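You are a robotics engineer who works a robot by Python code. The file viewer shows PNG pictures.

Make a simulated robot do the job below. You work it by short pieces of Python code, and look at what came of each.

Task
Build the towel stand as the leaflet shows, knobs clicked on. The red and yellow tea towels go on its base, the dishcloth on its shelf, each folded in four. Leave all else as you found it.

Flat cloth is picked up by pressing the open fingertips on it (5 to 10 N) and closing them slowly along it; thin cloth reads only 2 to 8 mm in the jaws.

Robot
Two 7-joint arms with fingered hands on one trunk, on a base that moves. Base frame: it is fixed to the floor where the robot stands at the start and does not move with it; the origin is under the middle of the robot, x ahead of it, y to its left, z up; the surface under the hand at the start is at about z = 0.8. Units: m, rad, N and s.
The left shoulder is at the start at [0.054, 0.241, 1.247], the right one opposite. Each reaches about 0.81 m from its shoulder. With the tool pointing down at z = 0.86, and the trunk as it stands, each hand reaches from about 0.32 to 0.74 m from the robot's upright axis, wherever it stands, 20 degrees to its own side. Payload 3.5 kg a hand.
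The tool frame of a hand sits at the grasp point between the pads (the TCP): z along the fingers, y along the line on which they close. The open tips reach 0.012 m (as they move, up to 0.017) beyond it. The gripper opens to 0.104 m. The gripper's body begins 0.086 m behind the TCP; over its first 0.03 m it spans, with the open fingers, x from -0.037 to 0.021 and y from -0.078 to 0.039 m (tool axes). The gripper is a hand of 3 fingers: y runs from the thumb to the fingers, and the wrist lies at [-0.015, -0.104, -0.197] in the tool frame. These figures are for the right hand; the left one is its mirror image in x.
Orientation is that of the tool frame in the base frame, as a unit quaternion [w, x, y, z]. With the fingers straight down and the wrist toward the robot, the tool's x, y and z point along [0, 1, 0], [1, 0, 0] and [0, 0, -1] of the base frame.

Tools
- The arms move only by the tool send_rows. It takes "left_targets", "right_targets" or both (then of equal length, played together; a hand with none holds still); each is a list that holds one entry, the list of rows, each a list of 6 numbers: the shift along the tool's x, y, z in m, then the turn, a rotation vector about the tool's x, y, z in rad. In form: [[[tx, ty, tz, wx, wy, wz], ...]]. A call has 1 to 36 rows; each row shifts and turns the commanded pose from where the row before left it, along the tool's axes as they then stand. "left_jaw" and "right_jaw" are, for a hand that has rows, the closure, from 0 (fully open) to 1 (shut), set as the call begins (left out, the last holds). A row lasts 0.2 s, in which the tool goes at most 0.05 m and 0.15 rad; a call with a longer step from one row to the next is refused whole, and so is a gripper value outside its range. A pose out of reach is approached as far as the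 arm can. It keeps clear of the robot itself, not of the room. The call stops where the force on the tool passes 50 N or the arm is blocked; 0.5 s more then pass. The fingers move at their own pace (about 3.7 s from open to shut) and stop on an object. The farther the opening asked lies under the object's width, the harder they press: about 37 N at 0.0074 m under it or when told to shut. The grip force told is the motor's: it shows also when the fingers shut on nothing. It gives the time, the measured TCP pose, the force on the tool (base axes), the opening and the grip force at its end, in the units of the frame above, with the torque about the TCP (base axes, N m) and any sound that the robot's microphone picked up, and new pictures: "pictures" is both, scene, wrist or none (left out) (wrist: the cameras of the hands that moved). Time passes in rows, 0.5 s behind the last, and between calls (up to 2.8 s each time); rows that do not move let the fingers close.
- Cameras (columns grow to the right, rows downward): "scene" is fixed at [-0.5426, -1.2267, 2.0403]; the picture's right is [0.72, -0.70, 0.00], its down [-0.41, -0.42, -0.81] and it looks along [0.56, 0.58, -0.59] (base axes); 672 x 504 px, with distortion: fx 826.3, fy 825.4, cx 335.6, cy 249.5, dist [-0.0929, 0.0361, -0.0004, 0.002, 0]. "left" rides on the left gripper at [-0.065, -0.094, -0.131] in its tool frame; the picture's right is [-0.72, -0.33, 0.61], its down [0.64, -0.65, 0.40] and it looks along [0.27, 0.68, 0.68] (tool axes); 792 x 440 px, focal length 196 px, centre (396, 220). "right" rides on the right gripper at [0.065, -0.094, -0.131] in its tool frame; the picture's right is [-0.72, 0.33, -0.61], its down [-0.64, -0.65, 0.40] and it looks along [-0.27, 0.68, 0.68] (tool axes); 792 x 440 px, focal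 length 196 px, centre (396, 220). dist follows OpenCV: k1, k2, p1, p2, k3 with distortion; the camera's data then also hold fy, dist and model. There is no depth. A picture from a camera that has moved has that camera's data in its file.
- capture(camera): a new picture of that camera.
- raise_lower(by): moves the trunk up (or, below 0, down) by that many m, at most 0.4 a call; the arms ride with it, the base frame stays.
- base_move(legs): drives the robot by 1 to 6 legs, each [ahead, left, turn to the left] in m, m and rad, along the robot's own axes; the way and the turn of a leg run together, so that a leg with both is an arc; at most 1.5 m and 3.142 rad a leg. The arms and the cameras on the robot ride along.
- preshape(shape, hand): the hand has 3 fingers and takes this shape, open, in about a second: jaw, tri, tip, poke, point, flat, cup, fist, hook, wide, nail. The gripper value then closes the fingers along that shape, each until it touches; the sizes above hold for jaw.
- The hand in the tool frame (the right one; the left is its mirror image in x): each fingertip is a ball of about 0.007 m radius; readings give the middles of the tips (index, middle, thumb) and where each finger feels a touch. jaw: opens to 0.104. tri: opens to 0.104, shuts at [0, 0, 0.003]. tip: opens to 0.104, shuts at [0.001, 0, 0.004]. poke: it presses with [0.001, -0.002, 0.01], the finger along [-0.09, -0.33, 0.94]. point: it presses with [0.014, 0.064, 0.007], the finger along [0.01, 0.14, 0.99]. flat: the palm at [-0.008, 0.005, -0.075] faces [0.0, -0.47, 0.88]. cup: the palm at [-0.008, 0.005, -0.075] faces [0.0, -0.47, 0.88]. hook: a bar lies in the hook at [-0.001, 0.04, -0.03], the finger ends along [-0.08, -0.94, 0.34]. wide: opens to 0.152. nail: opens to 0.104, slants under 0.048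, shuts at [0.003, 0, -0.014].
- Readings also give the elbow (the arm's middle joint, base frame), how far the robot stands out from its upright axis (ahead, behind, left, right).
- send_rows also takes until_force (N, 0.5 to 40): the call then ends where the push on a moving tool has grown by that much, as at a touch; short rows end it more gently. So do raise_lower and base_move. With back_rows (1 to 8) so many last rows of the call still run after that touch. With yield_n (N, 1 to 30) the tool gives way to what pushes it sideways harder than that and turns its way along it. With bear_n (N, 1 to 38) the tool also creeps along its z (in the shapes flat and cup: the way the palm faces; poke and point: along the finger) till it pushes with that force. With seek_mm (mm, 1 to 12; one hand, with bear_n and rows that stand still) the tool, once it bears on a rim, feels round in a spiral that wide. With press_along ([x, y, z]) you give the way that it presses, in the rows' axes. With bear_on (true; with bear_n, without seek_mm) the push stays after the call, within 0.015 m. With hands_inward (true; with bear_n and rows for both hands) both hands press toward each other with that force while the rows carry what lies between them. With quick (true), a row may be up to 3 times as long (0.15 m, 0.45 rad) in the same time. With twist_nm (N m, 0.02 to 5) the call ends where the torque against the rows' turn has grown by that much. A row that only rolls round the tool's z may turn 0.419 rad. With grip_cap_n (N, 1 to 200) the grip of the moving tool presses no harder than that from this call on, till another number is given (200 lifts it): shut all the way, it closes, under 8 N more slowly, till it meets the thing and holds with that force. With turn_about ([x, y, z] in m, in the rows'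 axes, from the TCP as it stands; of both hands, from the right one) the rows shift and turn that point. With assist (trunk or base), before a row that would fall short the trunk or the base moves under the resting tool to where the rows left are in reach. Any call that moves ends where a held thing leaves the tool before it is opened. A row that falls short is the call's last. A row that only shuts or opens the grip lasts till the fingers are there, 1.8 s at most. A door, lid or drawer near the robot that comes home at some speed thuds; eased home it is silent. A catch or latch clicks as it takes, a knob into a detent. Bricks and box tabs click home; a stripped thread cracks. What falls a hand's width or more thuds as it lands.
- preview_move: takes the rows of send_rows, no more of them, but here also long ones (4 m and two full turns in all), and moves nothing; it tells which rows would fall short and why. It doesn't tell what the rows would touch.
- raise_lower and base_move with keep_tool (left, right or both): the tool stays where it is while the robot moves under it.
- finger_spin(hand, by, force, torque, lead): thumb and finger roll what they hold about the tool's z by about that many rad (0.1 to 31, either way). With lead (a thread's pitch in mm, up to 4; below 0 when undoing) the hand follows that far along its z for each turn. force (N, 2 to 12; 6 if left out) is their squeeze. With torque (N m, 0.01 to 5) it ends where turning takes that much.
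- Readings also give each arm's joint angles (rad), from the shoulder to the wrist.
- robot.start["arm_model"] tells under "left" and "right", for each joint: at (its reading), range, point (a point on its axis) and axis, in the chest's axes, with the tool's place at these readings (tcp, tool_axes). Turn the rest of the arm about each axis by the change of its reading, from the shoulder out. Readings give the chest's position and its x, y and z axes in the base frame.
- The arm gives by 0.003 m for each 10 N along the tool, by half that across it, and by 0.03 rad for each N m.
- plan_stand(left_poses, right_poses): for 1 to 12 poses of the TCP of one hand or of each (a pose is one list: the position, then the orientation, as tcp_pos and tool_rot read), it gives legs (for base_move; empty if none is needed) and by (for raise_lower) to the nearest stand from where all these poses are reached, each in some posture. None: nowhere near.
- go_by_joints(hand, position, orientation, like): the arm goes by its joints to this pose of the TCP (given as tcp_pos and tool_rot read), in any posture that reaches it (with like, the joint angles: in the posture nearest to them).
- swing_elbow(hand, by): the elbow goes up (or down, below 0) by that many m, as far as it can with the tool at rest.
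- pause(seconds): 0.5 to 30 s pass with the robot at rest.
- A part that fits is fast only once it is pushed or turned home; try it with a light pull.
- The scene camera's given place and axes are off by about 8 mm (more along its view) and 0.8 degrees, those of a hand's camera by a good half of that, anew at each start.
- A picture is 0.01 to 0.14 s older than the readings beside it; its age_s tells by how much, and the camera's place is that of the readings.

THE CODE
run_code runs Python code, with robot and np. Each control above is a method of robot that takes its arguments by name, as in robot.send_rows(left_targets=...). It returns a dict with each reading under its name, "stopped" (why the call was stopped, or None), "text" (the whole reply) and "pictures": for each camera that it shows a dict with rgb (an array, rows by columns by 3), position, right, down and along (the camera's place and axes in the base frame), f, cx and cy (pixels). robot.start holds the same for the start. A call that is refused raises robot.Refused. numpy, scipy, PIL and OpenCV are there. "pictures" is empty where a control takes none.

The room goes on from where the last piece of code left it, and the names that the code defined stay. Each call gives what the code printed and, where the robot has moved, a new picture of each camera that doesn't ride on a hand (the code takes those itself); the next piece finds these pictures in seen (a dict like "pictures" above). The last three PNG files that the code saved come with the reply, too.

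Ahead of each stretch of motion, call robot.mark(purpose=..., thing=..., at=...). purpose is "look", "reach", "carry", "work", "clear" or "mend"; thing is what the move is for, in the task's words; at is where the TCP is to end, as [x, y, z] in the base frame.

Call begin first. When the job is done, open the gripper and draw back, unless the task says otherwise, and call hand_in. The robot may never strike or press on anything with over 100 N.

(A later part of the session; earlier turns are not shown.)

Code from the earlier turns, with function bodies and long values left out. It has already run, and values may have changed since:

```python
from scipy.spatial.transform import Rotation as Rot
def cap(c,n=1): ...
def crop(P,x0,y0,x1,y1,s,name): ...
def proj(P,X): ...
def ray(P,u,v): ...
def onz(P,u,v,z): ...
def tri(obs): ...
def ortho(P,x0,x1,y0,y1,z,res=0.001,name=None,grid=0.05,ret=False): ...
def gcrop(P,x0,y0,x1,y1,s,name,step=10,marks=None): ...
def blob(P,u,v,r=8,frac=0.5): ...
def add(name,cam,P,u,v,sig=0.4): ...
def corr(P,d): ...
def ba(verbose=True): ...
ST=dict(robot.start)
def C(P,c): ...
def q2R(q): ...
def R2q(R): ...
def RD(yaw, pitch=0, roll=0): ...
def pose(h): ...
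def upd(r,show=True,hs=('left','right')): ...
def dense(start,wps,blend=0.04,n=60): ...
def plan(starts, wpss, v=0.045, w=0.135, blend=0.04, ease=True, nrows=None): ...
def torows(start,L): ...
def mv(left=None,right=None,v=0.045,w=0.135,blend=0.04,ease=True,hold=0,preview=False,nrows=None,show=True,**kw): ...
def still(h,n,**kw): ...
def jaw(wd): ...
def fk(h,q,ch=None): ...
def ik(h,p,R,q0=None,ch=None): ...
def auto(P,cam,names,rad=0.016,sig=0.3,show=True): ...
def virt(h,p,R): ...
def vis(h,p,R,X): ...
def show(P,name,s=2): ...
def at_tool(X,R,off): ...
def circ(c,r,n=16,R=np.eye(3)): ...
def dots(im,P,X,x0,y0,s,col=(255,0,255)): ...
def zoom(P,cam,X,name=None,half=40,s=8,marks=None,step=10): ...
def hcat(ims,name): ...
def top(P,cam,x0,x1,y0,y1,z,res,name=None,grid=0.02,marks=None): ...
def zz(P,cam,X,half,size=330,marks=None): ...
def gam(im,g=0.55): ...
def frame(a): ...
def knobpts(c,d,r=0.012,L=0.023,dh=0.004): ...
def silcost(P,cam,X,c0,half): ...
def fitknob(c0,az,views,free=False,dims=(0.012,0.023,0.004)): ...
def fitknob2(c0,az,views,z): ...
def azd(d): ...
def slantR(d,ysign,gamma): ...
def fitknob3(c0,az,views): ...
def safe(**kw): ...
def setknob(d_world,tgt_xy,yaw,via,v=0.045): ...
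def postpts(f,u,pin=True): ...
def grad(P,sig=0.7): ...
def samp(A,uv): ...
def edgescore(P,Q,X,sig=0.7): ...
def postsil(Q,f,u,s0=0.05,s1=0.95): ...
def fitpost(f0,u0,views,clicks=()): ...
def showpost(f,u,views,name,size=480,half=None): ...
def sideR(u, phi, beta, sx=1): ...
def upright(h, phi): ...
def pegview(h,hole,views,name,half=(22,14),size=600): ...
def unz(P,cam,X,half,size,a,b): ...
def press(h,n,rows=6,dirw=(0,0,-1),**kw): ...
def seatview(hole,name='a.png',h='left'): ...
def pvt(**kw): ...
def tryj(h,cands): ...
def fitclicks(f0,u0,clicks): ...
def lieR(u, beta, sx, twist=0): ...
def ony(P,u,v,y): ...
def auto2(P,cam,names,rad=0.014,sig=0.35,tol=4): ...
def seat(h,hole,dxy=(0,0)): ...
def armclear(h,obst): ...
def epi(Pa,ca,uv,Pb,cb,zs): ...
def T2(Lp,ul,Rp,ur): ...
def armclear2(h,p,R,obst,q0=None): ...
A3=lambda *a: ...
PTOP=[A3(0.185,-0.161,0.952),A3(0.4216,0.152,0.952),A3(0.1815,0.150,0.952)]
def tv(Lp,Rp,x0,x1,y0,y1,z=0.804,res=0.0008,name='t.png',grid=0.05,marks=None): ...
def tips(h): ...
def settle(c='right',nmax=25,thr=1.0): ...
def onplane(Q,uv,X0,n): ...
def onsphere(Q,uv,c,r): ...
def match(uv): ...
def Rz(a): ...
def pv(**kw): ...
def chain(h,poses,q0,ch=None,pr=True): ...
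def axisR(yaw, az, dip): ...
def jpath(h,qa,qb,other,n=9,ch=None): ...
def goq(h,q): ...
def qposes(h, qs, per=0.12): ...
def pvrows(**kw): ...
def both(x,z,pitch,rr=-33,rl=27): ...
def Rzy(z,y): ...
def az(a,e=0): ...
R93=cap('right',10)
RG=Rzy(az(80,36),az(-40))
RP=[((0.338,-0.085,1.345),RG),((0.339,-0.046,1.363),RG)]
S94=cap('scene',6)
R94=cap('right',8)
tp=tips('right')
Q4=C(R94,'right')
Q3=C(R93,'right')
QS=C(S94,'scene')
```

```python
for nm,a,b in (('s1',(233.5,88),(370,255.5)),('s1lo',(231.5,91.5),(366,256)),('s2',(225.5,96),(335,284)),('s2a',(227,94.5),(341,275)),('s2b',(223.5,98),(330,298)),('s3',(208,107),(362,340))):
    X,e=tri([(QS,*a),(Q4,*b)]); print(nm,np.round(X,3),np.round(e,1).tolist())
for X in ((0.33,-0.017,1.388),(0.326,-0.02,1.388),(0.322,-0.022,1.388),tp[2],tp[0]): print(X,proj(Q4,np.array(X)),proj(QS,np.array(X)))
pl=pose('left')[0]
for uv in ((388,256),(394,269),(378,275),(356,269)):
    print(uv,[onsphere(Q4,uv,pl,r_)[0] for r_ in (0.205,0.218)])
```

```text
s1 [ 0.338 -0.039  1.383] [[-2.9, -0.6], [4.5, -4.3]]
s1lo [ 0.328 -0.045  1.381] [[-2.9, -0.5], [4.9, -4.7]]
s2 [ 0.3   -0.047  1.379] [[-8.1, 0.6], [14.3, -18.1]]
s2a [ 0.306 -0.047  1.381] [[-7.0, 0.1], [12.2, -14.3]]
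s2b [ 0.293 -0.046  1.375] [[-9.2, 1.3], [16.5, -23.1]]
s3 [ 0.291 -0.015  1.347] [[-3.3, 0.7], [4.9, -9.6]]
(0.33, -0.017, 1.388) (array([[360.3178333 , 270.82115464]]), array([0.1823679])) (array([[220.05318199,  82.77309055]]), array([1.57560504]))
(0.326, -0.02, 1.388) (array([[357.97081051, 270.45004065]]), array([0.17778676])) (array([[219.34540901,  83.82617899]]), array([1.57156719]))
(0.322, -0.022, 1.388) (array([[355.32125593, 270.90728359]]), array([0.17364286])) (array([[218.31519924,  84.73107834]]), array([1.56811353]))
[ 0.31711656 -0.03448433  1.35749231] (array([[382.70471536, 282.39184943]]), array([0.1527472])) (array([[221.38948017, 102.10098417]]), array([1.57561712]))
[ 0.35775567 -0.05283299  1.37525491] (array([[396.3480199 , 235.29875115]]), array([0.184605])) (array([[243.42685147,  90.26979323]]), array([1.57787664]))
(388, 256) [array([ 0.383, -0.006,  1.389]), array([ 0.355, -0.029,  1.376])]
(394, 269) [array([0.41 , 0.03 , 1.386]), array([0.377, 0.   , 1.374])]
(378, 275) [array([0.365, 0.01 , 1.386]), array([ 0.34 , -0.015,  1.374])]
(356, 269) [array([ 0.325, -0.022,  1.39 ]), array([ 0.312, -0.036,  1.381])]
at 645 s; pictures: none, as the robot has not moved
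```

```python
for nm,a,b in (('s1',(234,88),(387,254)),('s2',(225.5,96),(370,255.5)),('s3',(208,107),(335,284))):
    X,e=tri([(QS,*a),(Q4,*b)]); print(nm,np.round(X,3),np.round(e,1).tolist())
for nm,a,b in (('s1',(313,305),(387,254)),('s2',(289,327),(370,255.5)),('s3',(258,368),(335,284)),('M',(326,302),(393,262)),('lobe',(322,314),(390,273)),('lobe',(304,318),(374,274))):
    X,e=tri([(Q3,*a),(Q4,*b)]); print(nm,np.round(X,3),np.round(e,1).tolist())
```

```text
s1 [ 0.35  -0.034  1.376] [[0.1, 0.0], [-0.2, 0.2]]
s2 [ 0.318 -0.05   1.375] [[0.3, 0.1], [-0.5, 0.5]]
s3 [ 0.274 -0.054  1.368] [[1.0, -0.1], [-2.3, 2.8]]
s1 [ 0.35  -0.034  1.376] [[0.2, 0.1], [-0.3, -0.3]]
s2 [ 0.312 -0.055  1.372] [[0.1, 0.0], [-0.1, -0.1]]
s3 [ 0.272 -0.06   1.366] [[-0.1, -0.0], [0.1, 0.1]]
M [ 0.369 -0.014  1.374] [[-0.5, -0.3], [0.5, 0.5]]
lobe [ 0.353 -0.013  1.368] [[-0.4, -0.3], [0.5, 0.5]]
lobe [ 0.336 -0.018  1.379] [[1.5, 1.1], [-1.8, -2.0]]
at 645 s; pictures: none, as the robot has not moved
```

```python
RP=[((0.338,-0.030,1.373),RG),((0.340,-0.027,1.395),RG),((0.349,-0.026,1.397),RG)]
safe(right=RP,v=0.012,w=0.1,hold=1,blend=0.005)
settle('right')
S95=cap('scene',6); R95=cap('right',8)
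tp=tips('right'); print(np.round(tp,3))
gcrop(S95,170,20,300,170,7,'s.png',10); gcrop(R95,300,180,480,360,6,'r.png',10)
```

```text
t 646.2 stopped: None
  right [ 0.3495 -0.026   1.3969] yaw -21.6 z [0.14 0.8  0.59] F [3.2, 2.1, 3.2] w 0.033 g 0.1
  | right joints allow a turn about the tool's z of: [3.84, 0.0]
settled after 5 t None 0
[[ 0.369 -0.034  1.41 ]
 [ 0.376 -0.026  1.397]
 [ 0.329 -0.015  1.392]]
at 648 s; pictures: scene, s.png, r.png
```

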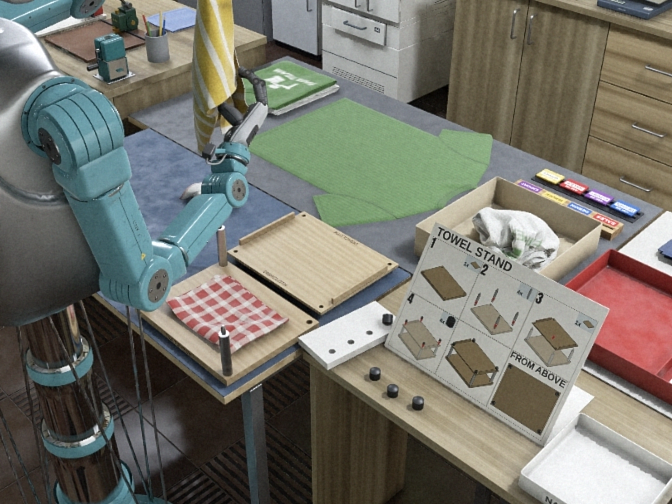

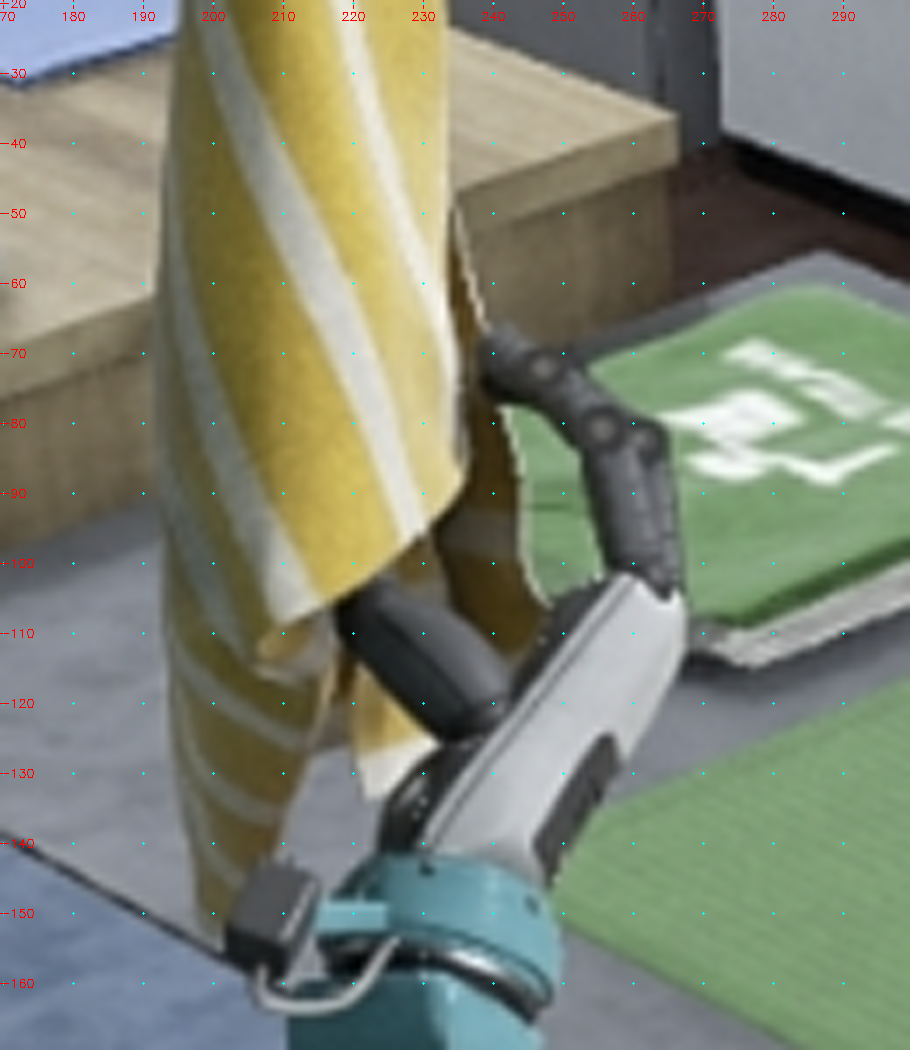

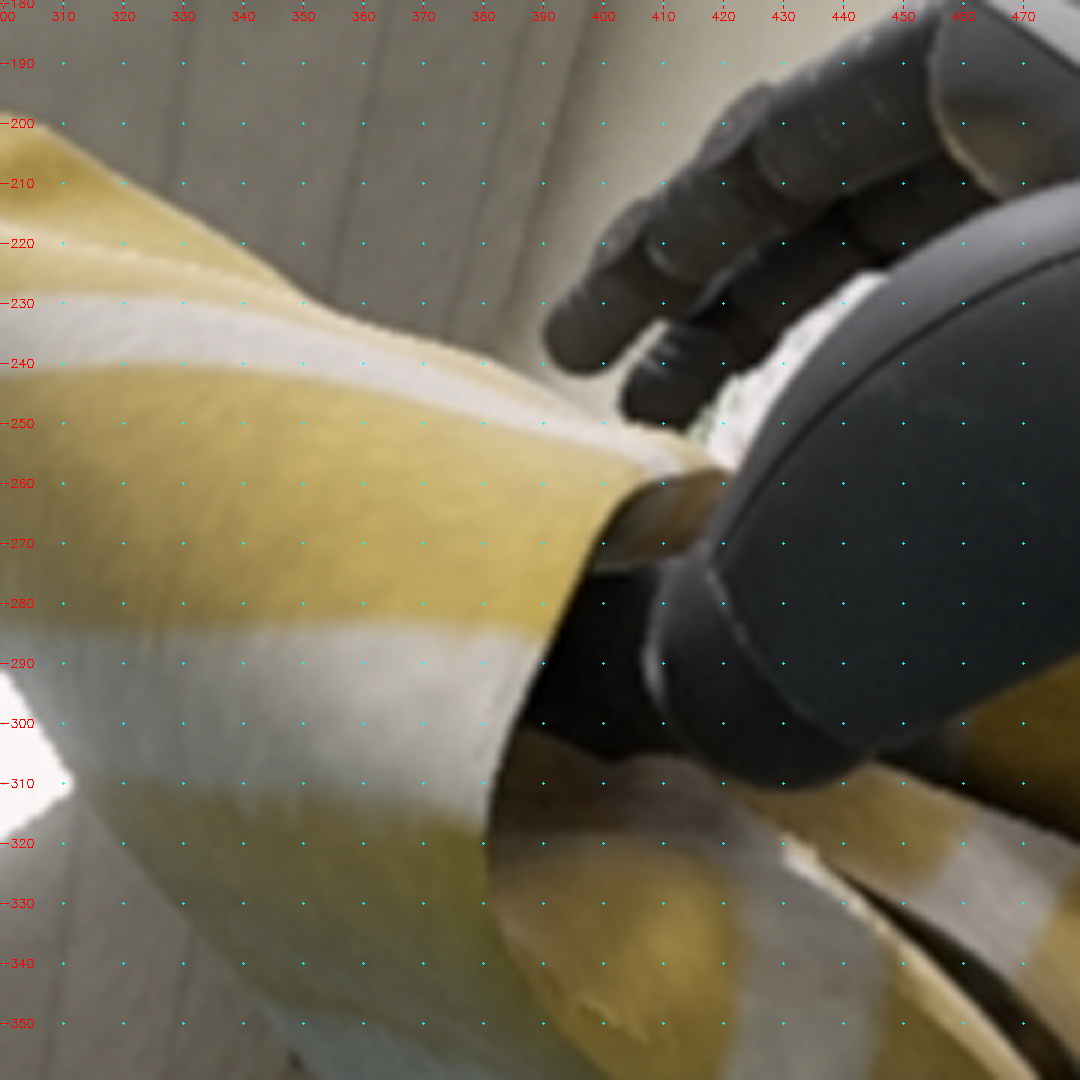

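```python
robot.mark(purpose='mend',thing='yellow tea towel',at=[0.347,-0.028,1.397])
mv(right=[((0.347,-0.028,1.397),RG)],nrows=2,hold=7,right_jaw=1.0,grip_cap_n=28)
print(ST['right_fingertips'])
S96=cap('scene',6); R96=cap('right',8)
gcrop(S96,170,20,300,170,7,'s.png',10); gcrop(R96,300,180,480,360,6,'r.png',10)
```

```text
t 649.4 stopped: None
  right [ 0.3475 -0.0278  1.3969] yaw -21.0 z [0.14 0.8  0.59] F [2.6, 2.4, 2.9] w 0.0 g 28.3
  | left_mean force: [-1.12, 1.17, -2.65] | right_mean force: [2.55, 2.45, 2.85] | right joints allow a turn about the tool's z of: [3.84, 0.0]
[[0.0059, 0.002, 0.0044], [-0.0129, 0.0046, 0.0055], [0.0, -0.011, 0.0038]]
at 650 s; pictures: scene, s.png, r.png
```

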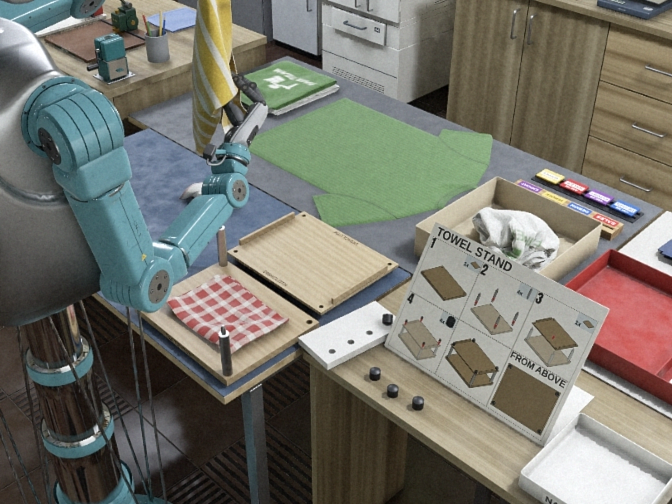

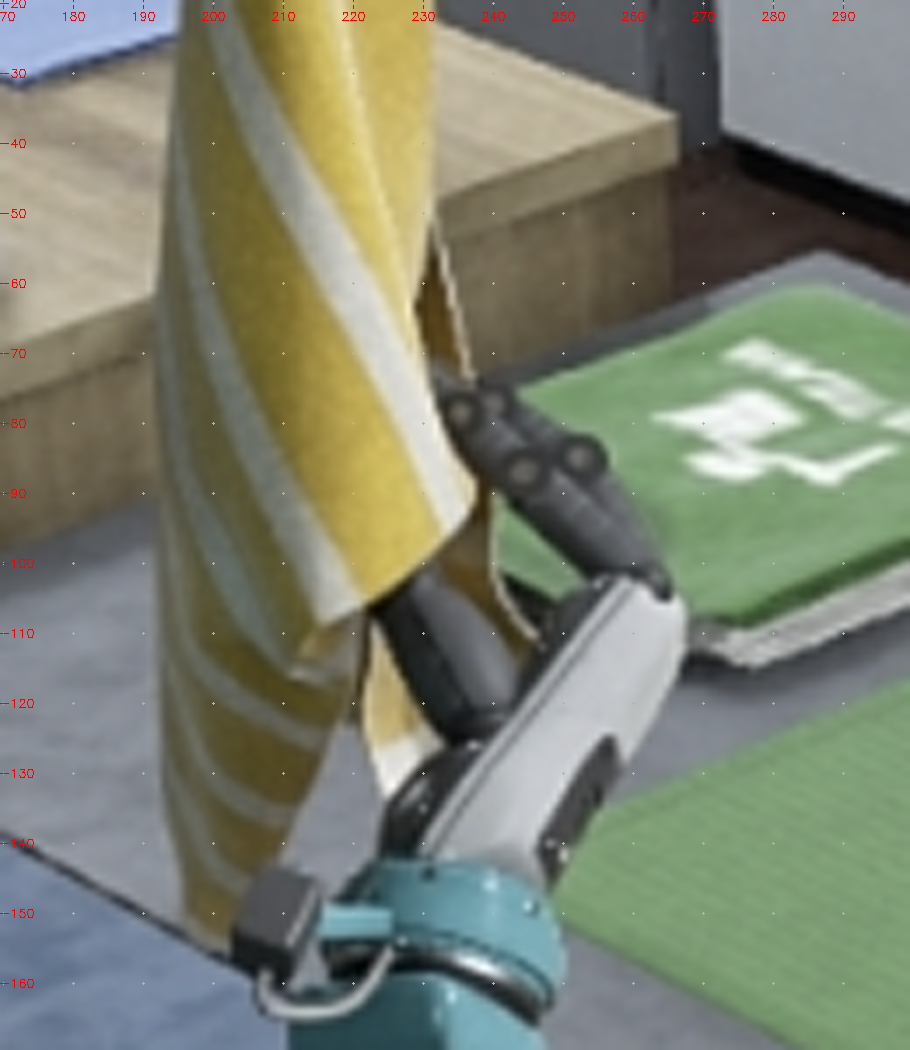

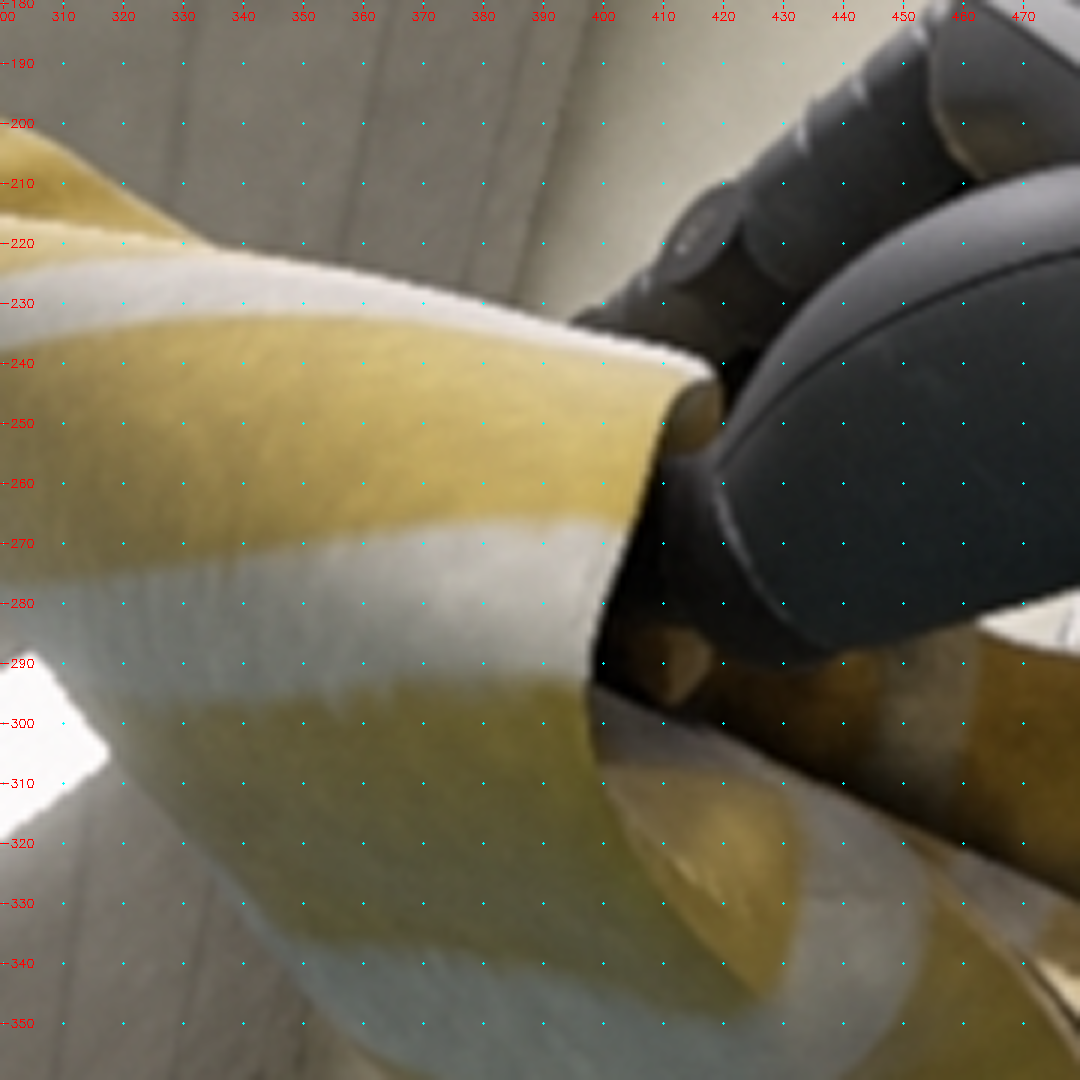

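```python
from scipy.spatial.transform import Slerp
def slerp(A,B,t): return Slerp([0,1],Rot.from_matrix(np.array([A,B])))(t).as_matrix()
pl,Rl=pose('left'); pr,Rr=pose('right'); c0=(pl+pr)/2; c1=np.array([0.36,-0.012,1.47])
LP=[];RP=[]
for t in (0.25,0.5,0.75,1.0):
    e=78*(1-t); d=0.19/2*az(90,e); c=c0+(c1-c0)*t
    LP.append((c+d,slerp(Rl,RD(-80,60,0),t))); RP.append((c-d,slerp(Rr,RD(72,60,0),t)))
print(pv(left=LP,right=RP))
robot.mark(purpose='carry',thing='yellow tea towel',at=list(RP[-1][0]))
safe(left=LP,right=RP,v=0.025,w=0.1,hold=2)
print(ST['left_joint angles'],ST['right_joint angles'])
settle('right')
S97=cap('scene',6); L97=cap('left',3); R97=cap('right',6)
gcrop(S97,130,0,350,220,5,'s.png',10); show(L97,'l.png'); show(R97,'r.png')
```

```text
OK
t 654.5 stopped: None
  left [0.3596 0.0825 1.4703] yaw -80.6 z [ 0.15 -0.86 -0.5 ] F [-1.9, 2.2, -3.7] w 0.0 g 25.4
  right [ 0.3589 -0.1066  1.4704] yaw 71.8 z [ 0.27  0.82 -0.5 ] F [1.8, 2.0, 1.0] w 0.0 g 27.8
  | left_mean force: [-1.98, 2.08, -3.7] | right_mean force: [1.68, 2.17, 0.85] | left joints allow a turn about the tool's z of: [2.269, -0.698] | right joints allow a turn about the tool's z of: [0.349, -2.618]
[0.709, 0.578, -0.325, 1.665, 2.161, -1.04, -0.983] [0.648, 0.637, -0.365, 1.845, 2.023, -0.798, -0.853]
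settled after 1 t None 19
at 655 s; pictures: scene, s.png, l.png, r.png
```

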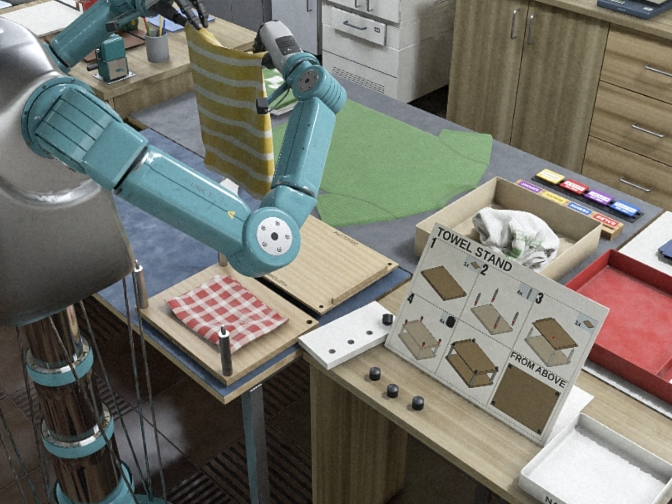

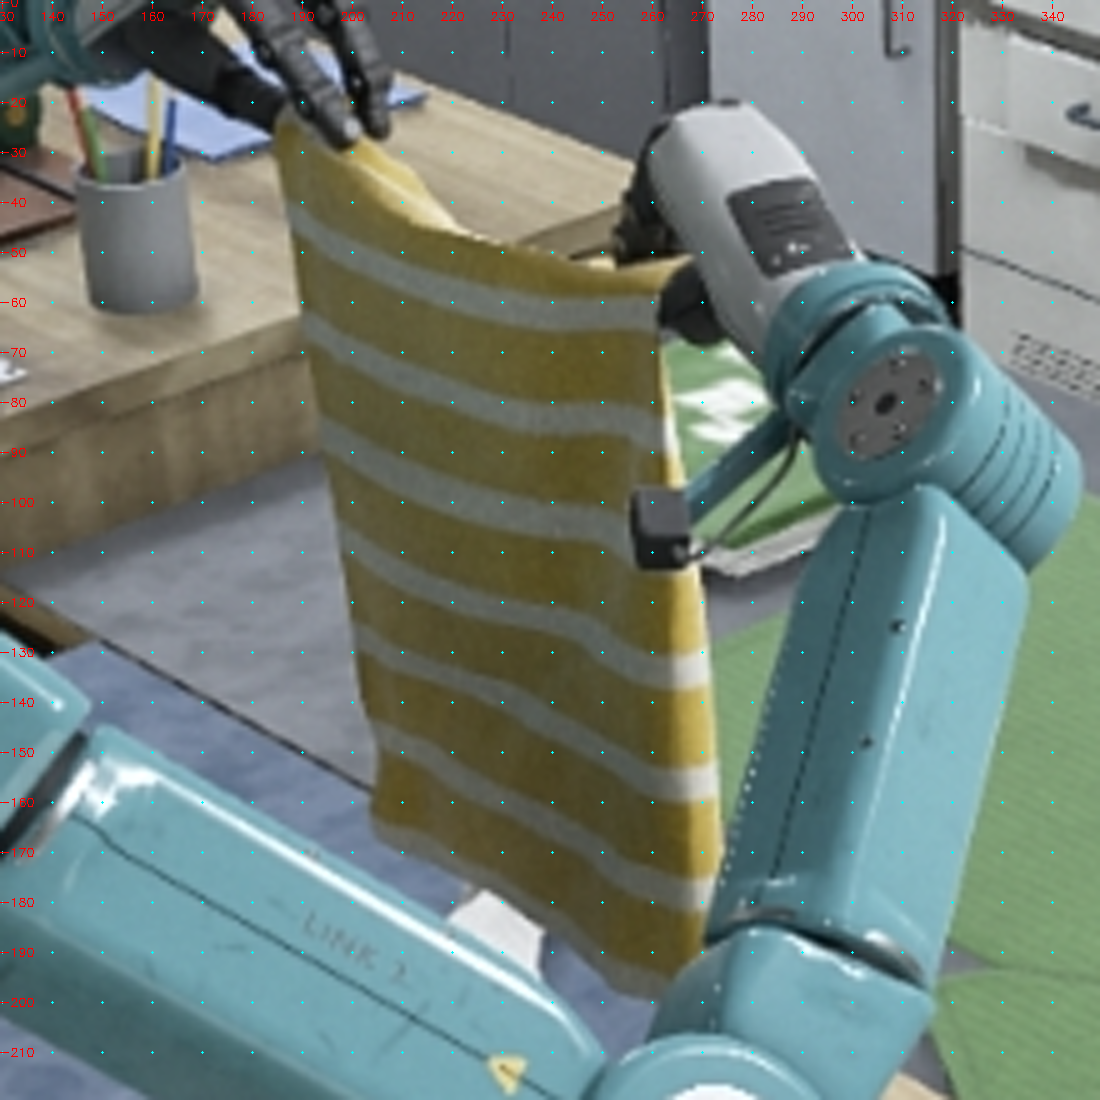

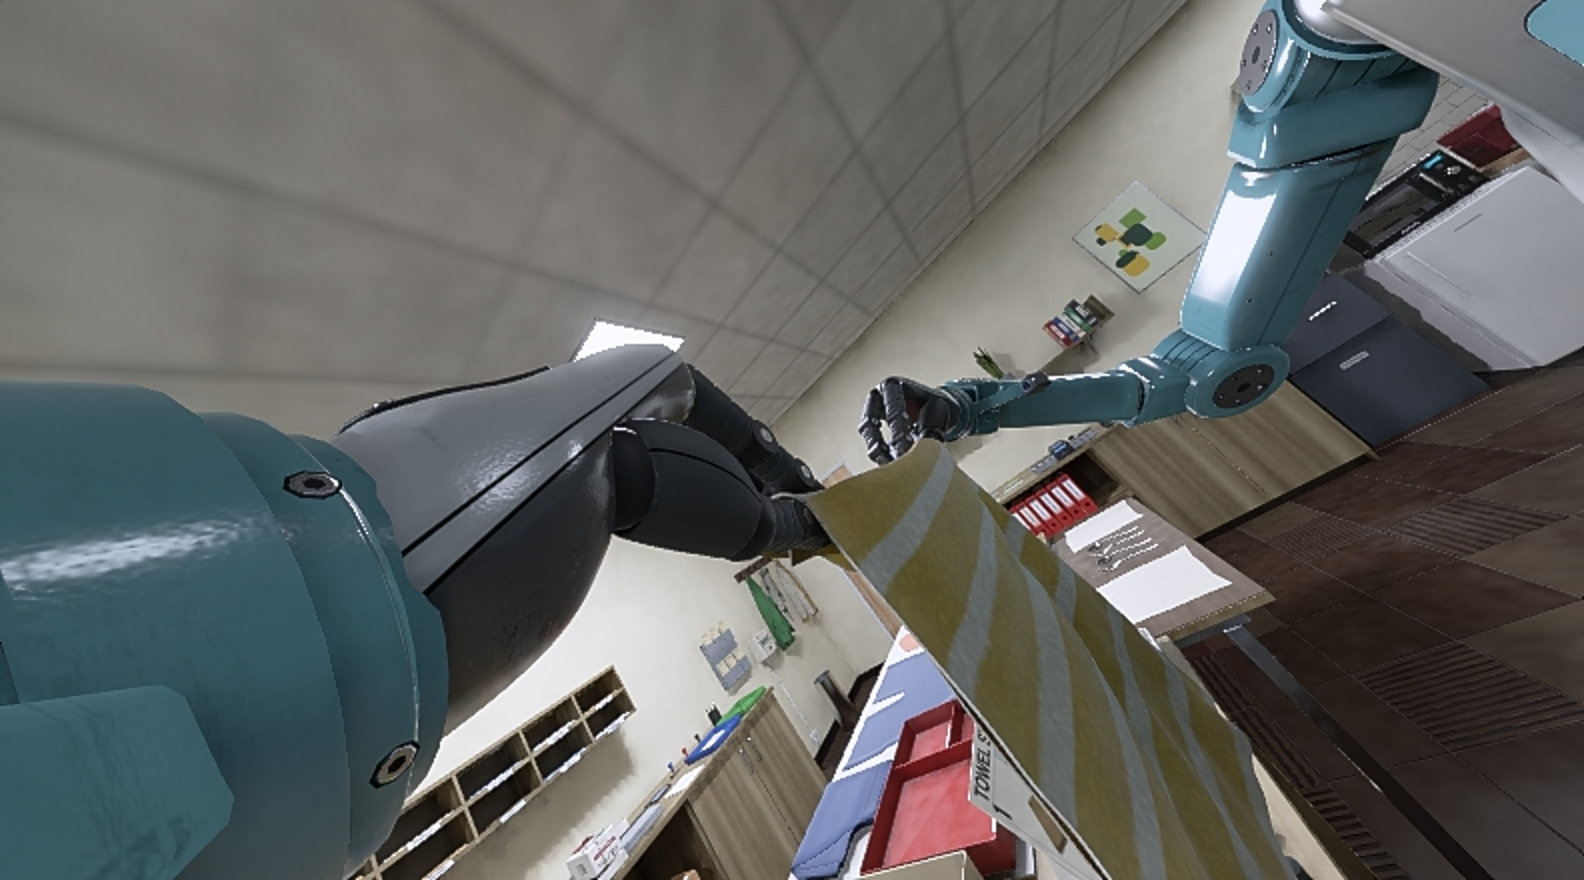

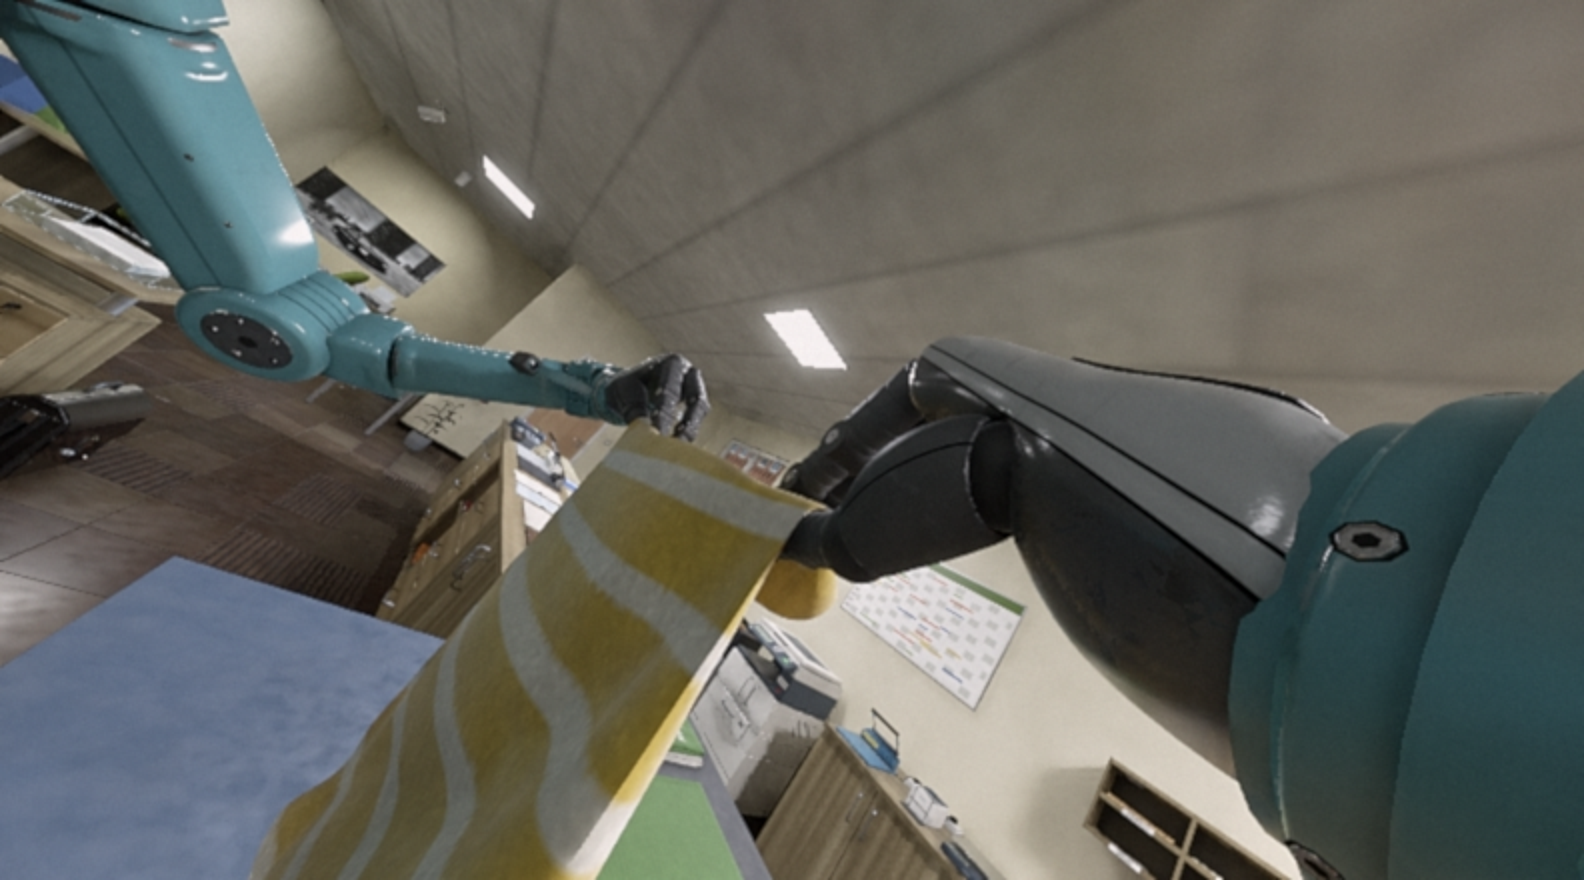

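```python
QS=C(S97,'scene');QR=C(R97,'right'); QL=C(L97,'left'); pl=pose('left')[0]; pr=pose('right')[0]
X,e=tri([(QS,204,166),(QR,145,401)]); print('botL',np.round(X,3),np.round(e,1).tolist(),np.linalg.norm(X-pl))
X,e=tri([(QS,262,61),(QR,403,258)]); print('s2',np.round(X,3),np.round(e,1).tolist())
X,e=tri([(QS,263,86),(QR,358,330)]); print('s3',np.round(X,3),np.round(e,1).tolist())
for r_ in (0.28,0.30): print(onsphere(QS,(266,201),pr,r_))
for r_ in (0.04,0.05): print(onsphere(QR,(400,308),pr,r_))
cp=np.array(ST['chest position']); print(cp)
gcrop(R97,340,220,460,330,8,'r.png',10)
```

```text
botL [0.342 0.087 1.161] [[-1.5, -1.3], [-1.6, 4.6]] 0.30947218103841884
s2 [ 0.334 -0.142  1.468] [[-0.2, -0.0], [0.3, 0.3]]
s3 [ 0.332 -0.147  1.422] [[0.6, 0.3], [-0.9, -2.2]]
[array([ 0.236, -0.257,  1.269]), array([ 0.299, -0.178,  1.206])]
[array([ 0.202, -0.3  ,  1.302]), array([ 0.333, -0.136,  1.173])]
[array([ 0.372, -0.13 ,  1.441]), array([ 0.376, -0.126,  1.44 ])]
[array([ 0.351, -0.148,  1.443]), array([ 0.397, -0.109,  1.438])]
[-0.105  -0.0194  1.5232]
at 655 s; pictures: r.png
```

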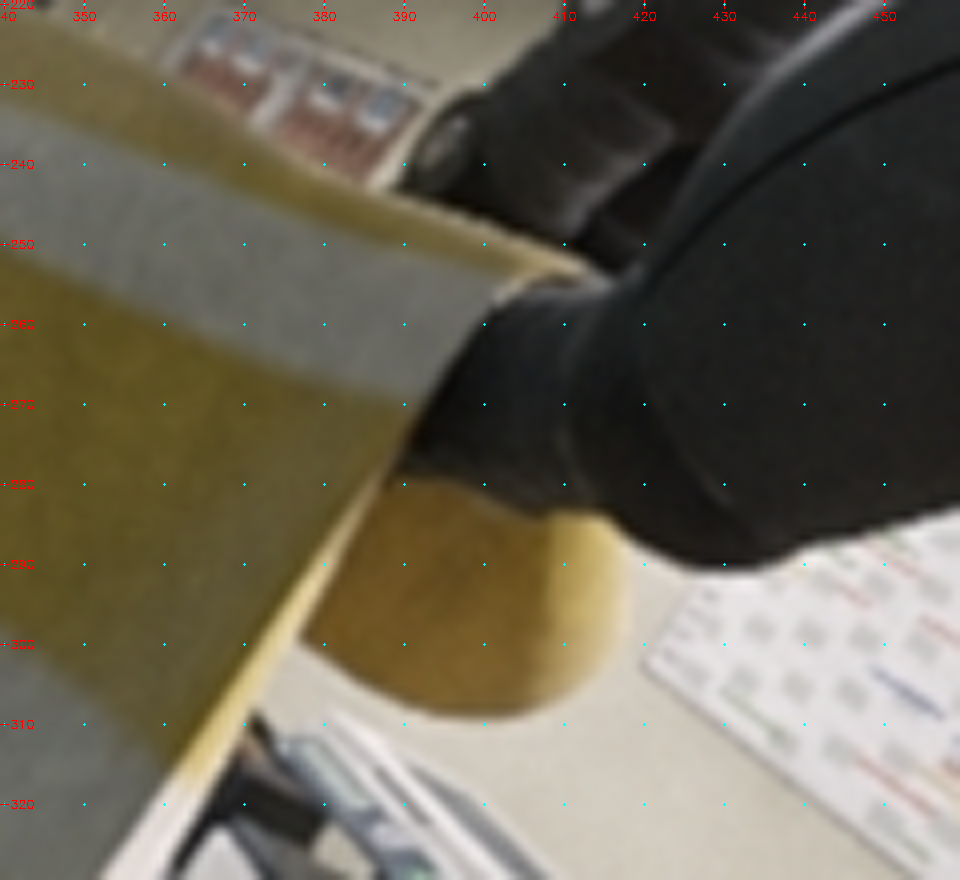

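```python
robot.mark(purpose='carry',thing='yellow tea towel',at=[0.265,-0.088,1.018])
upd(robot.raise_lower(by=-0.27))
LP=[((0.44,0.103,1.18),RD(-80,58,0)),((0.41,0.103,1.14),RD(-80,58,0)),((0.36,0.103,1.10),RD(-78,56,0)),((0.265,0.103,1.027),RD(-76,54,0))]
RP=[((0.44,-0.088,1.171),RD(76,58,0)),((0.41,-0.088,1.131),RD(76,58,0)),((0.36,-0.088,1.091),RD(78,56,0)),((0.265,-0.088,1.018),RD(80,54,0))]
for h,PP in (('left',LP),('right',RP)):
    q=ST[h+'_joint angles']
    for p,R in PP:
        q,e,cl=armclear2(h,np.array(p),R,PTOP,q); print(h,p,q,e,[float(c) for c in cl])
safe(left=LP[:1],right=RP[:1],v=0.025,w=0.1,hold=3)
settle('right')
safe(left=LP[1:],right=RP[1:],v=0.022,w=0.1,hold=2,blend=0.02)
settle('right')
S98=cap('scene',6); L98=cap('left',3); R98=cap('right',6)
gcrop(S98,130,170,350,390,5,'s.png',10); show(L98,'l.png'); show(R98,'r.png')
```

```text
t 658.8 stopped: None
  left [0.3586 0.0826 1.2013] yaw -80.9 z [ 0.15 -0.86 -0.5 ] F [-3.0, 1.9, -3.9] w 0.0 g 26.1
  right [ 0.3591 -0.107   1.202 ] yaw 71.7 z [ 0.27  0.82 -0.5 ] F [1.1, 1.5, -0.3] w 0.0 g 27.7
left (0.44, 0.103, 1.18) [ 0.88  0.37 -0.12  1.38  1.94 -1.33 -1.02] 0.0 [0.44, 0.229, 0.158]
left (0.41, 0.103, 1.14) [ 0.71  0.38 -0.09  1.51  1.95 -1.31 -1.05] 0.0 [0.44, 0.202, 0.152]
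left (0.36, 0.103, 1.1) [ 0.47  0.42 -0.04  1.75  1.91 -1.25 -1.03] 0.0 [0.418, 0.186, 0.164]
left (0.265, 0.103, 1.027) [ 0.04  0.41  0.07  2.03  1.88 -1.22 -1.15] 0.0 [0.391, 0.201, 0.101]
right (0.44, -0.088, 1.171) [ 0.82  0.34 -0.24  1.51  1.86 -1.12 -0.97] 0.0 [0.166, 0.419, 0.437]
right (0.41, -0.088, 1.131) [ 0.66  0.36 -0.21  1.63  1.87 -1.09 -1.01] 0.0 [0.166, 0.408, 0.41]
right (0.36, -0.088, 1.091) [ 0.49  0.4  -0.2   1.79  1.87 -1.09 -1.03] 0.0 [0.148, 0.406, 0.39]
right (0.265, -0.088, 1.018) [ 0.12  0.44 -0.16  2.01  1.87 -1.09 -1.18] 0.0 [0.078, 0.411, 0.369]
t 661.0 stopped: None
  left [0.4403 0.1028 1.1785] yaw -79.3 z [ 0.15 -0.83 -0.53] F [-1.8, 2.1, -4.0] w 0.0 g 25.8
  right [ 0.44   -0.0876  1.1699] yaw 76.0 z [ 0.2   0.82 -0.53] F [1.5, 2.7, 1.6] w 0.0 g 28.0
  | left_mean force: [-2.1, 2.08, -3.85] | right_mean force: [1.36, 2.72, 1.0] | left joints allow a turn about the tool's z of: [1.92, -3.84] | right joints allow a turn about the tool's z of: [3.491, -2.269]
settled after 5 t None 0
t 665.9 stopped: None
  left [0.2655 0.1032 1.027 ] yaw -76.4 z [ 0.19 -0.79 -0.59] F [-1.3, 1.5, -3.5] w 0.0 g 25.7
  right [ 0.2657 -0.0884  1.017 ] yaw 80.3 z [ 0.14  0.8  -0.59] F [2.0, 2.4, 1.0] w 0.0 g 27.6
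  | left_mean force: [-1.26, 1.26, -3.54] | right_mean force: [1.97, 2.58, 0.85] | left joints allow a turn about the tool's z of: [2.618, -1.222] | right joints allow a turn about the tool's z of: [1.396, -2.793]
settled after 1 t None 0
at 666 s; pictures: scene, s.png, l.png, r.png
```

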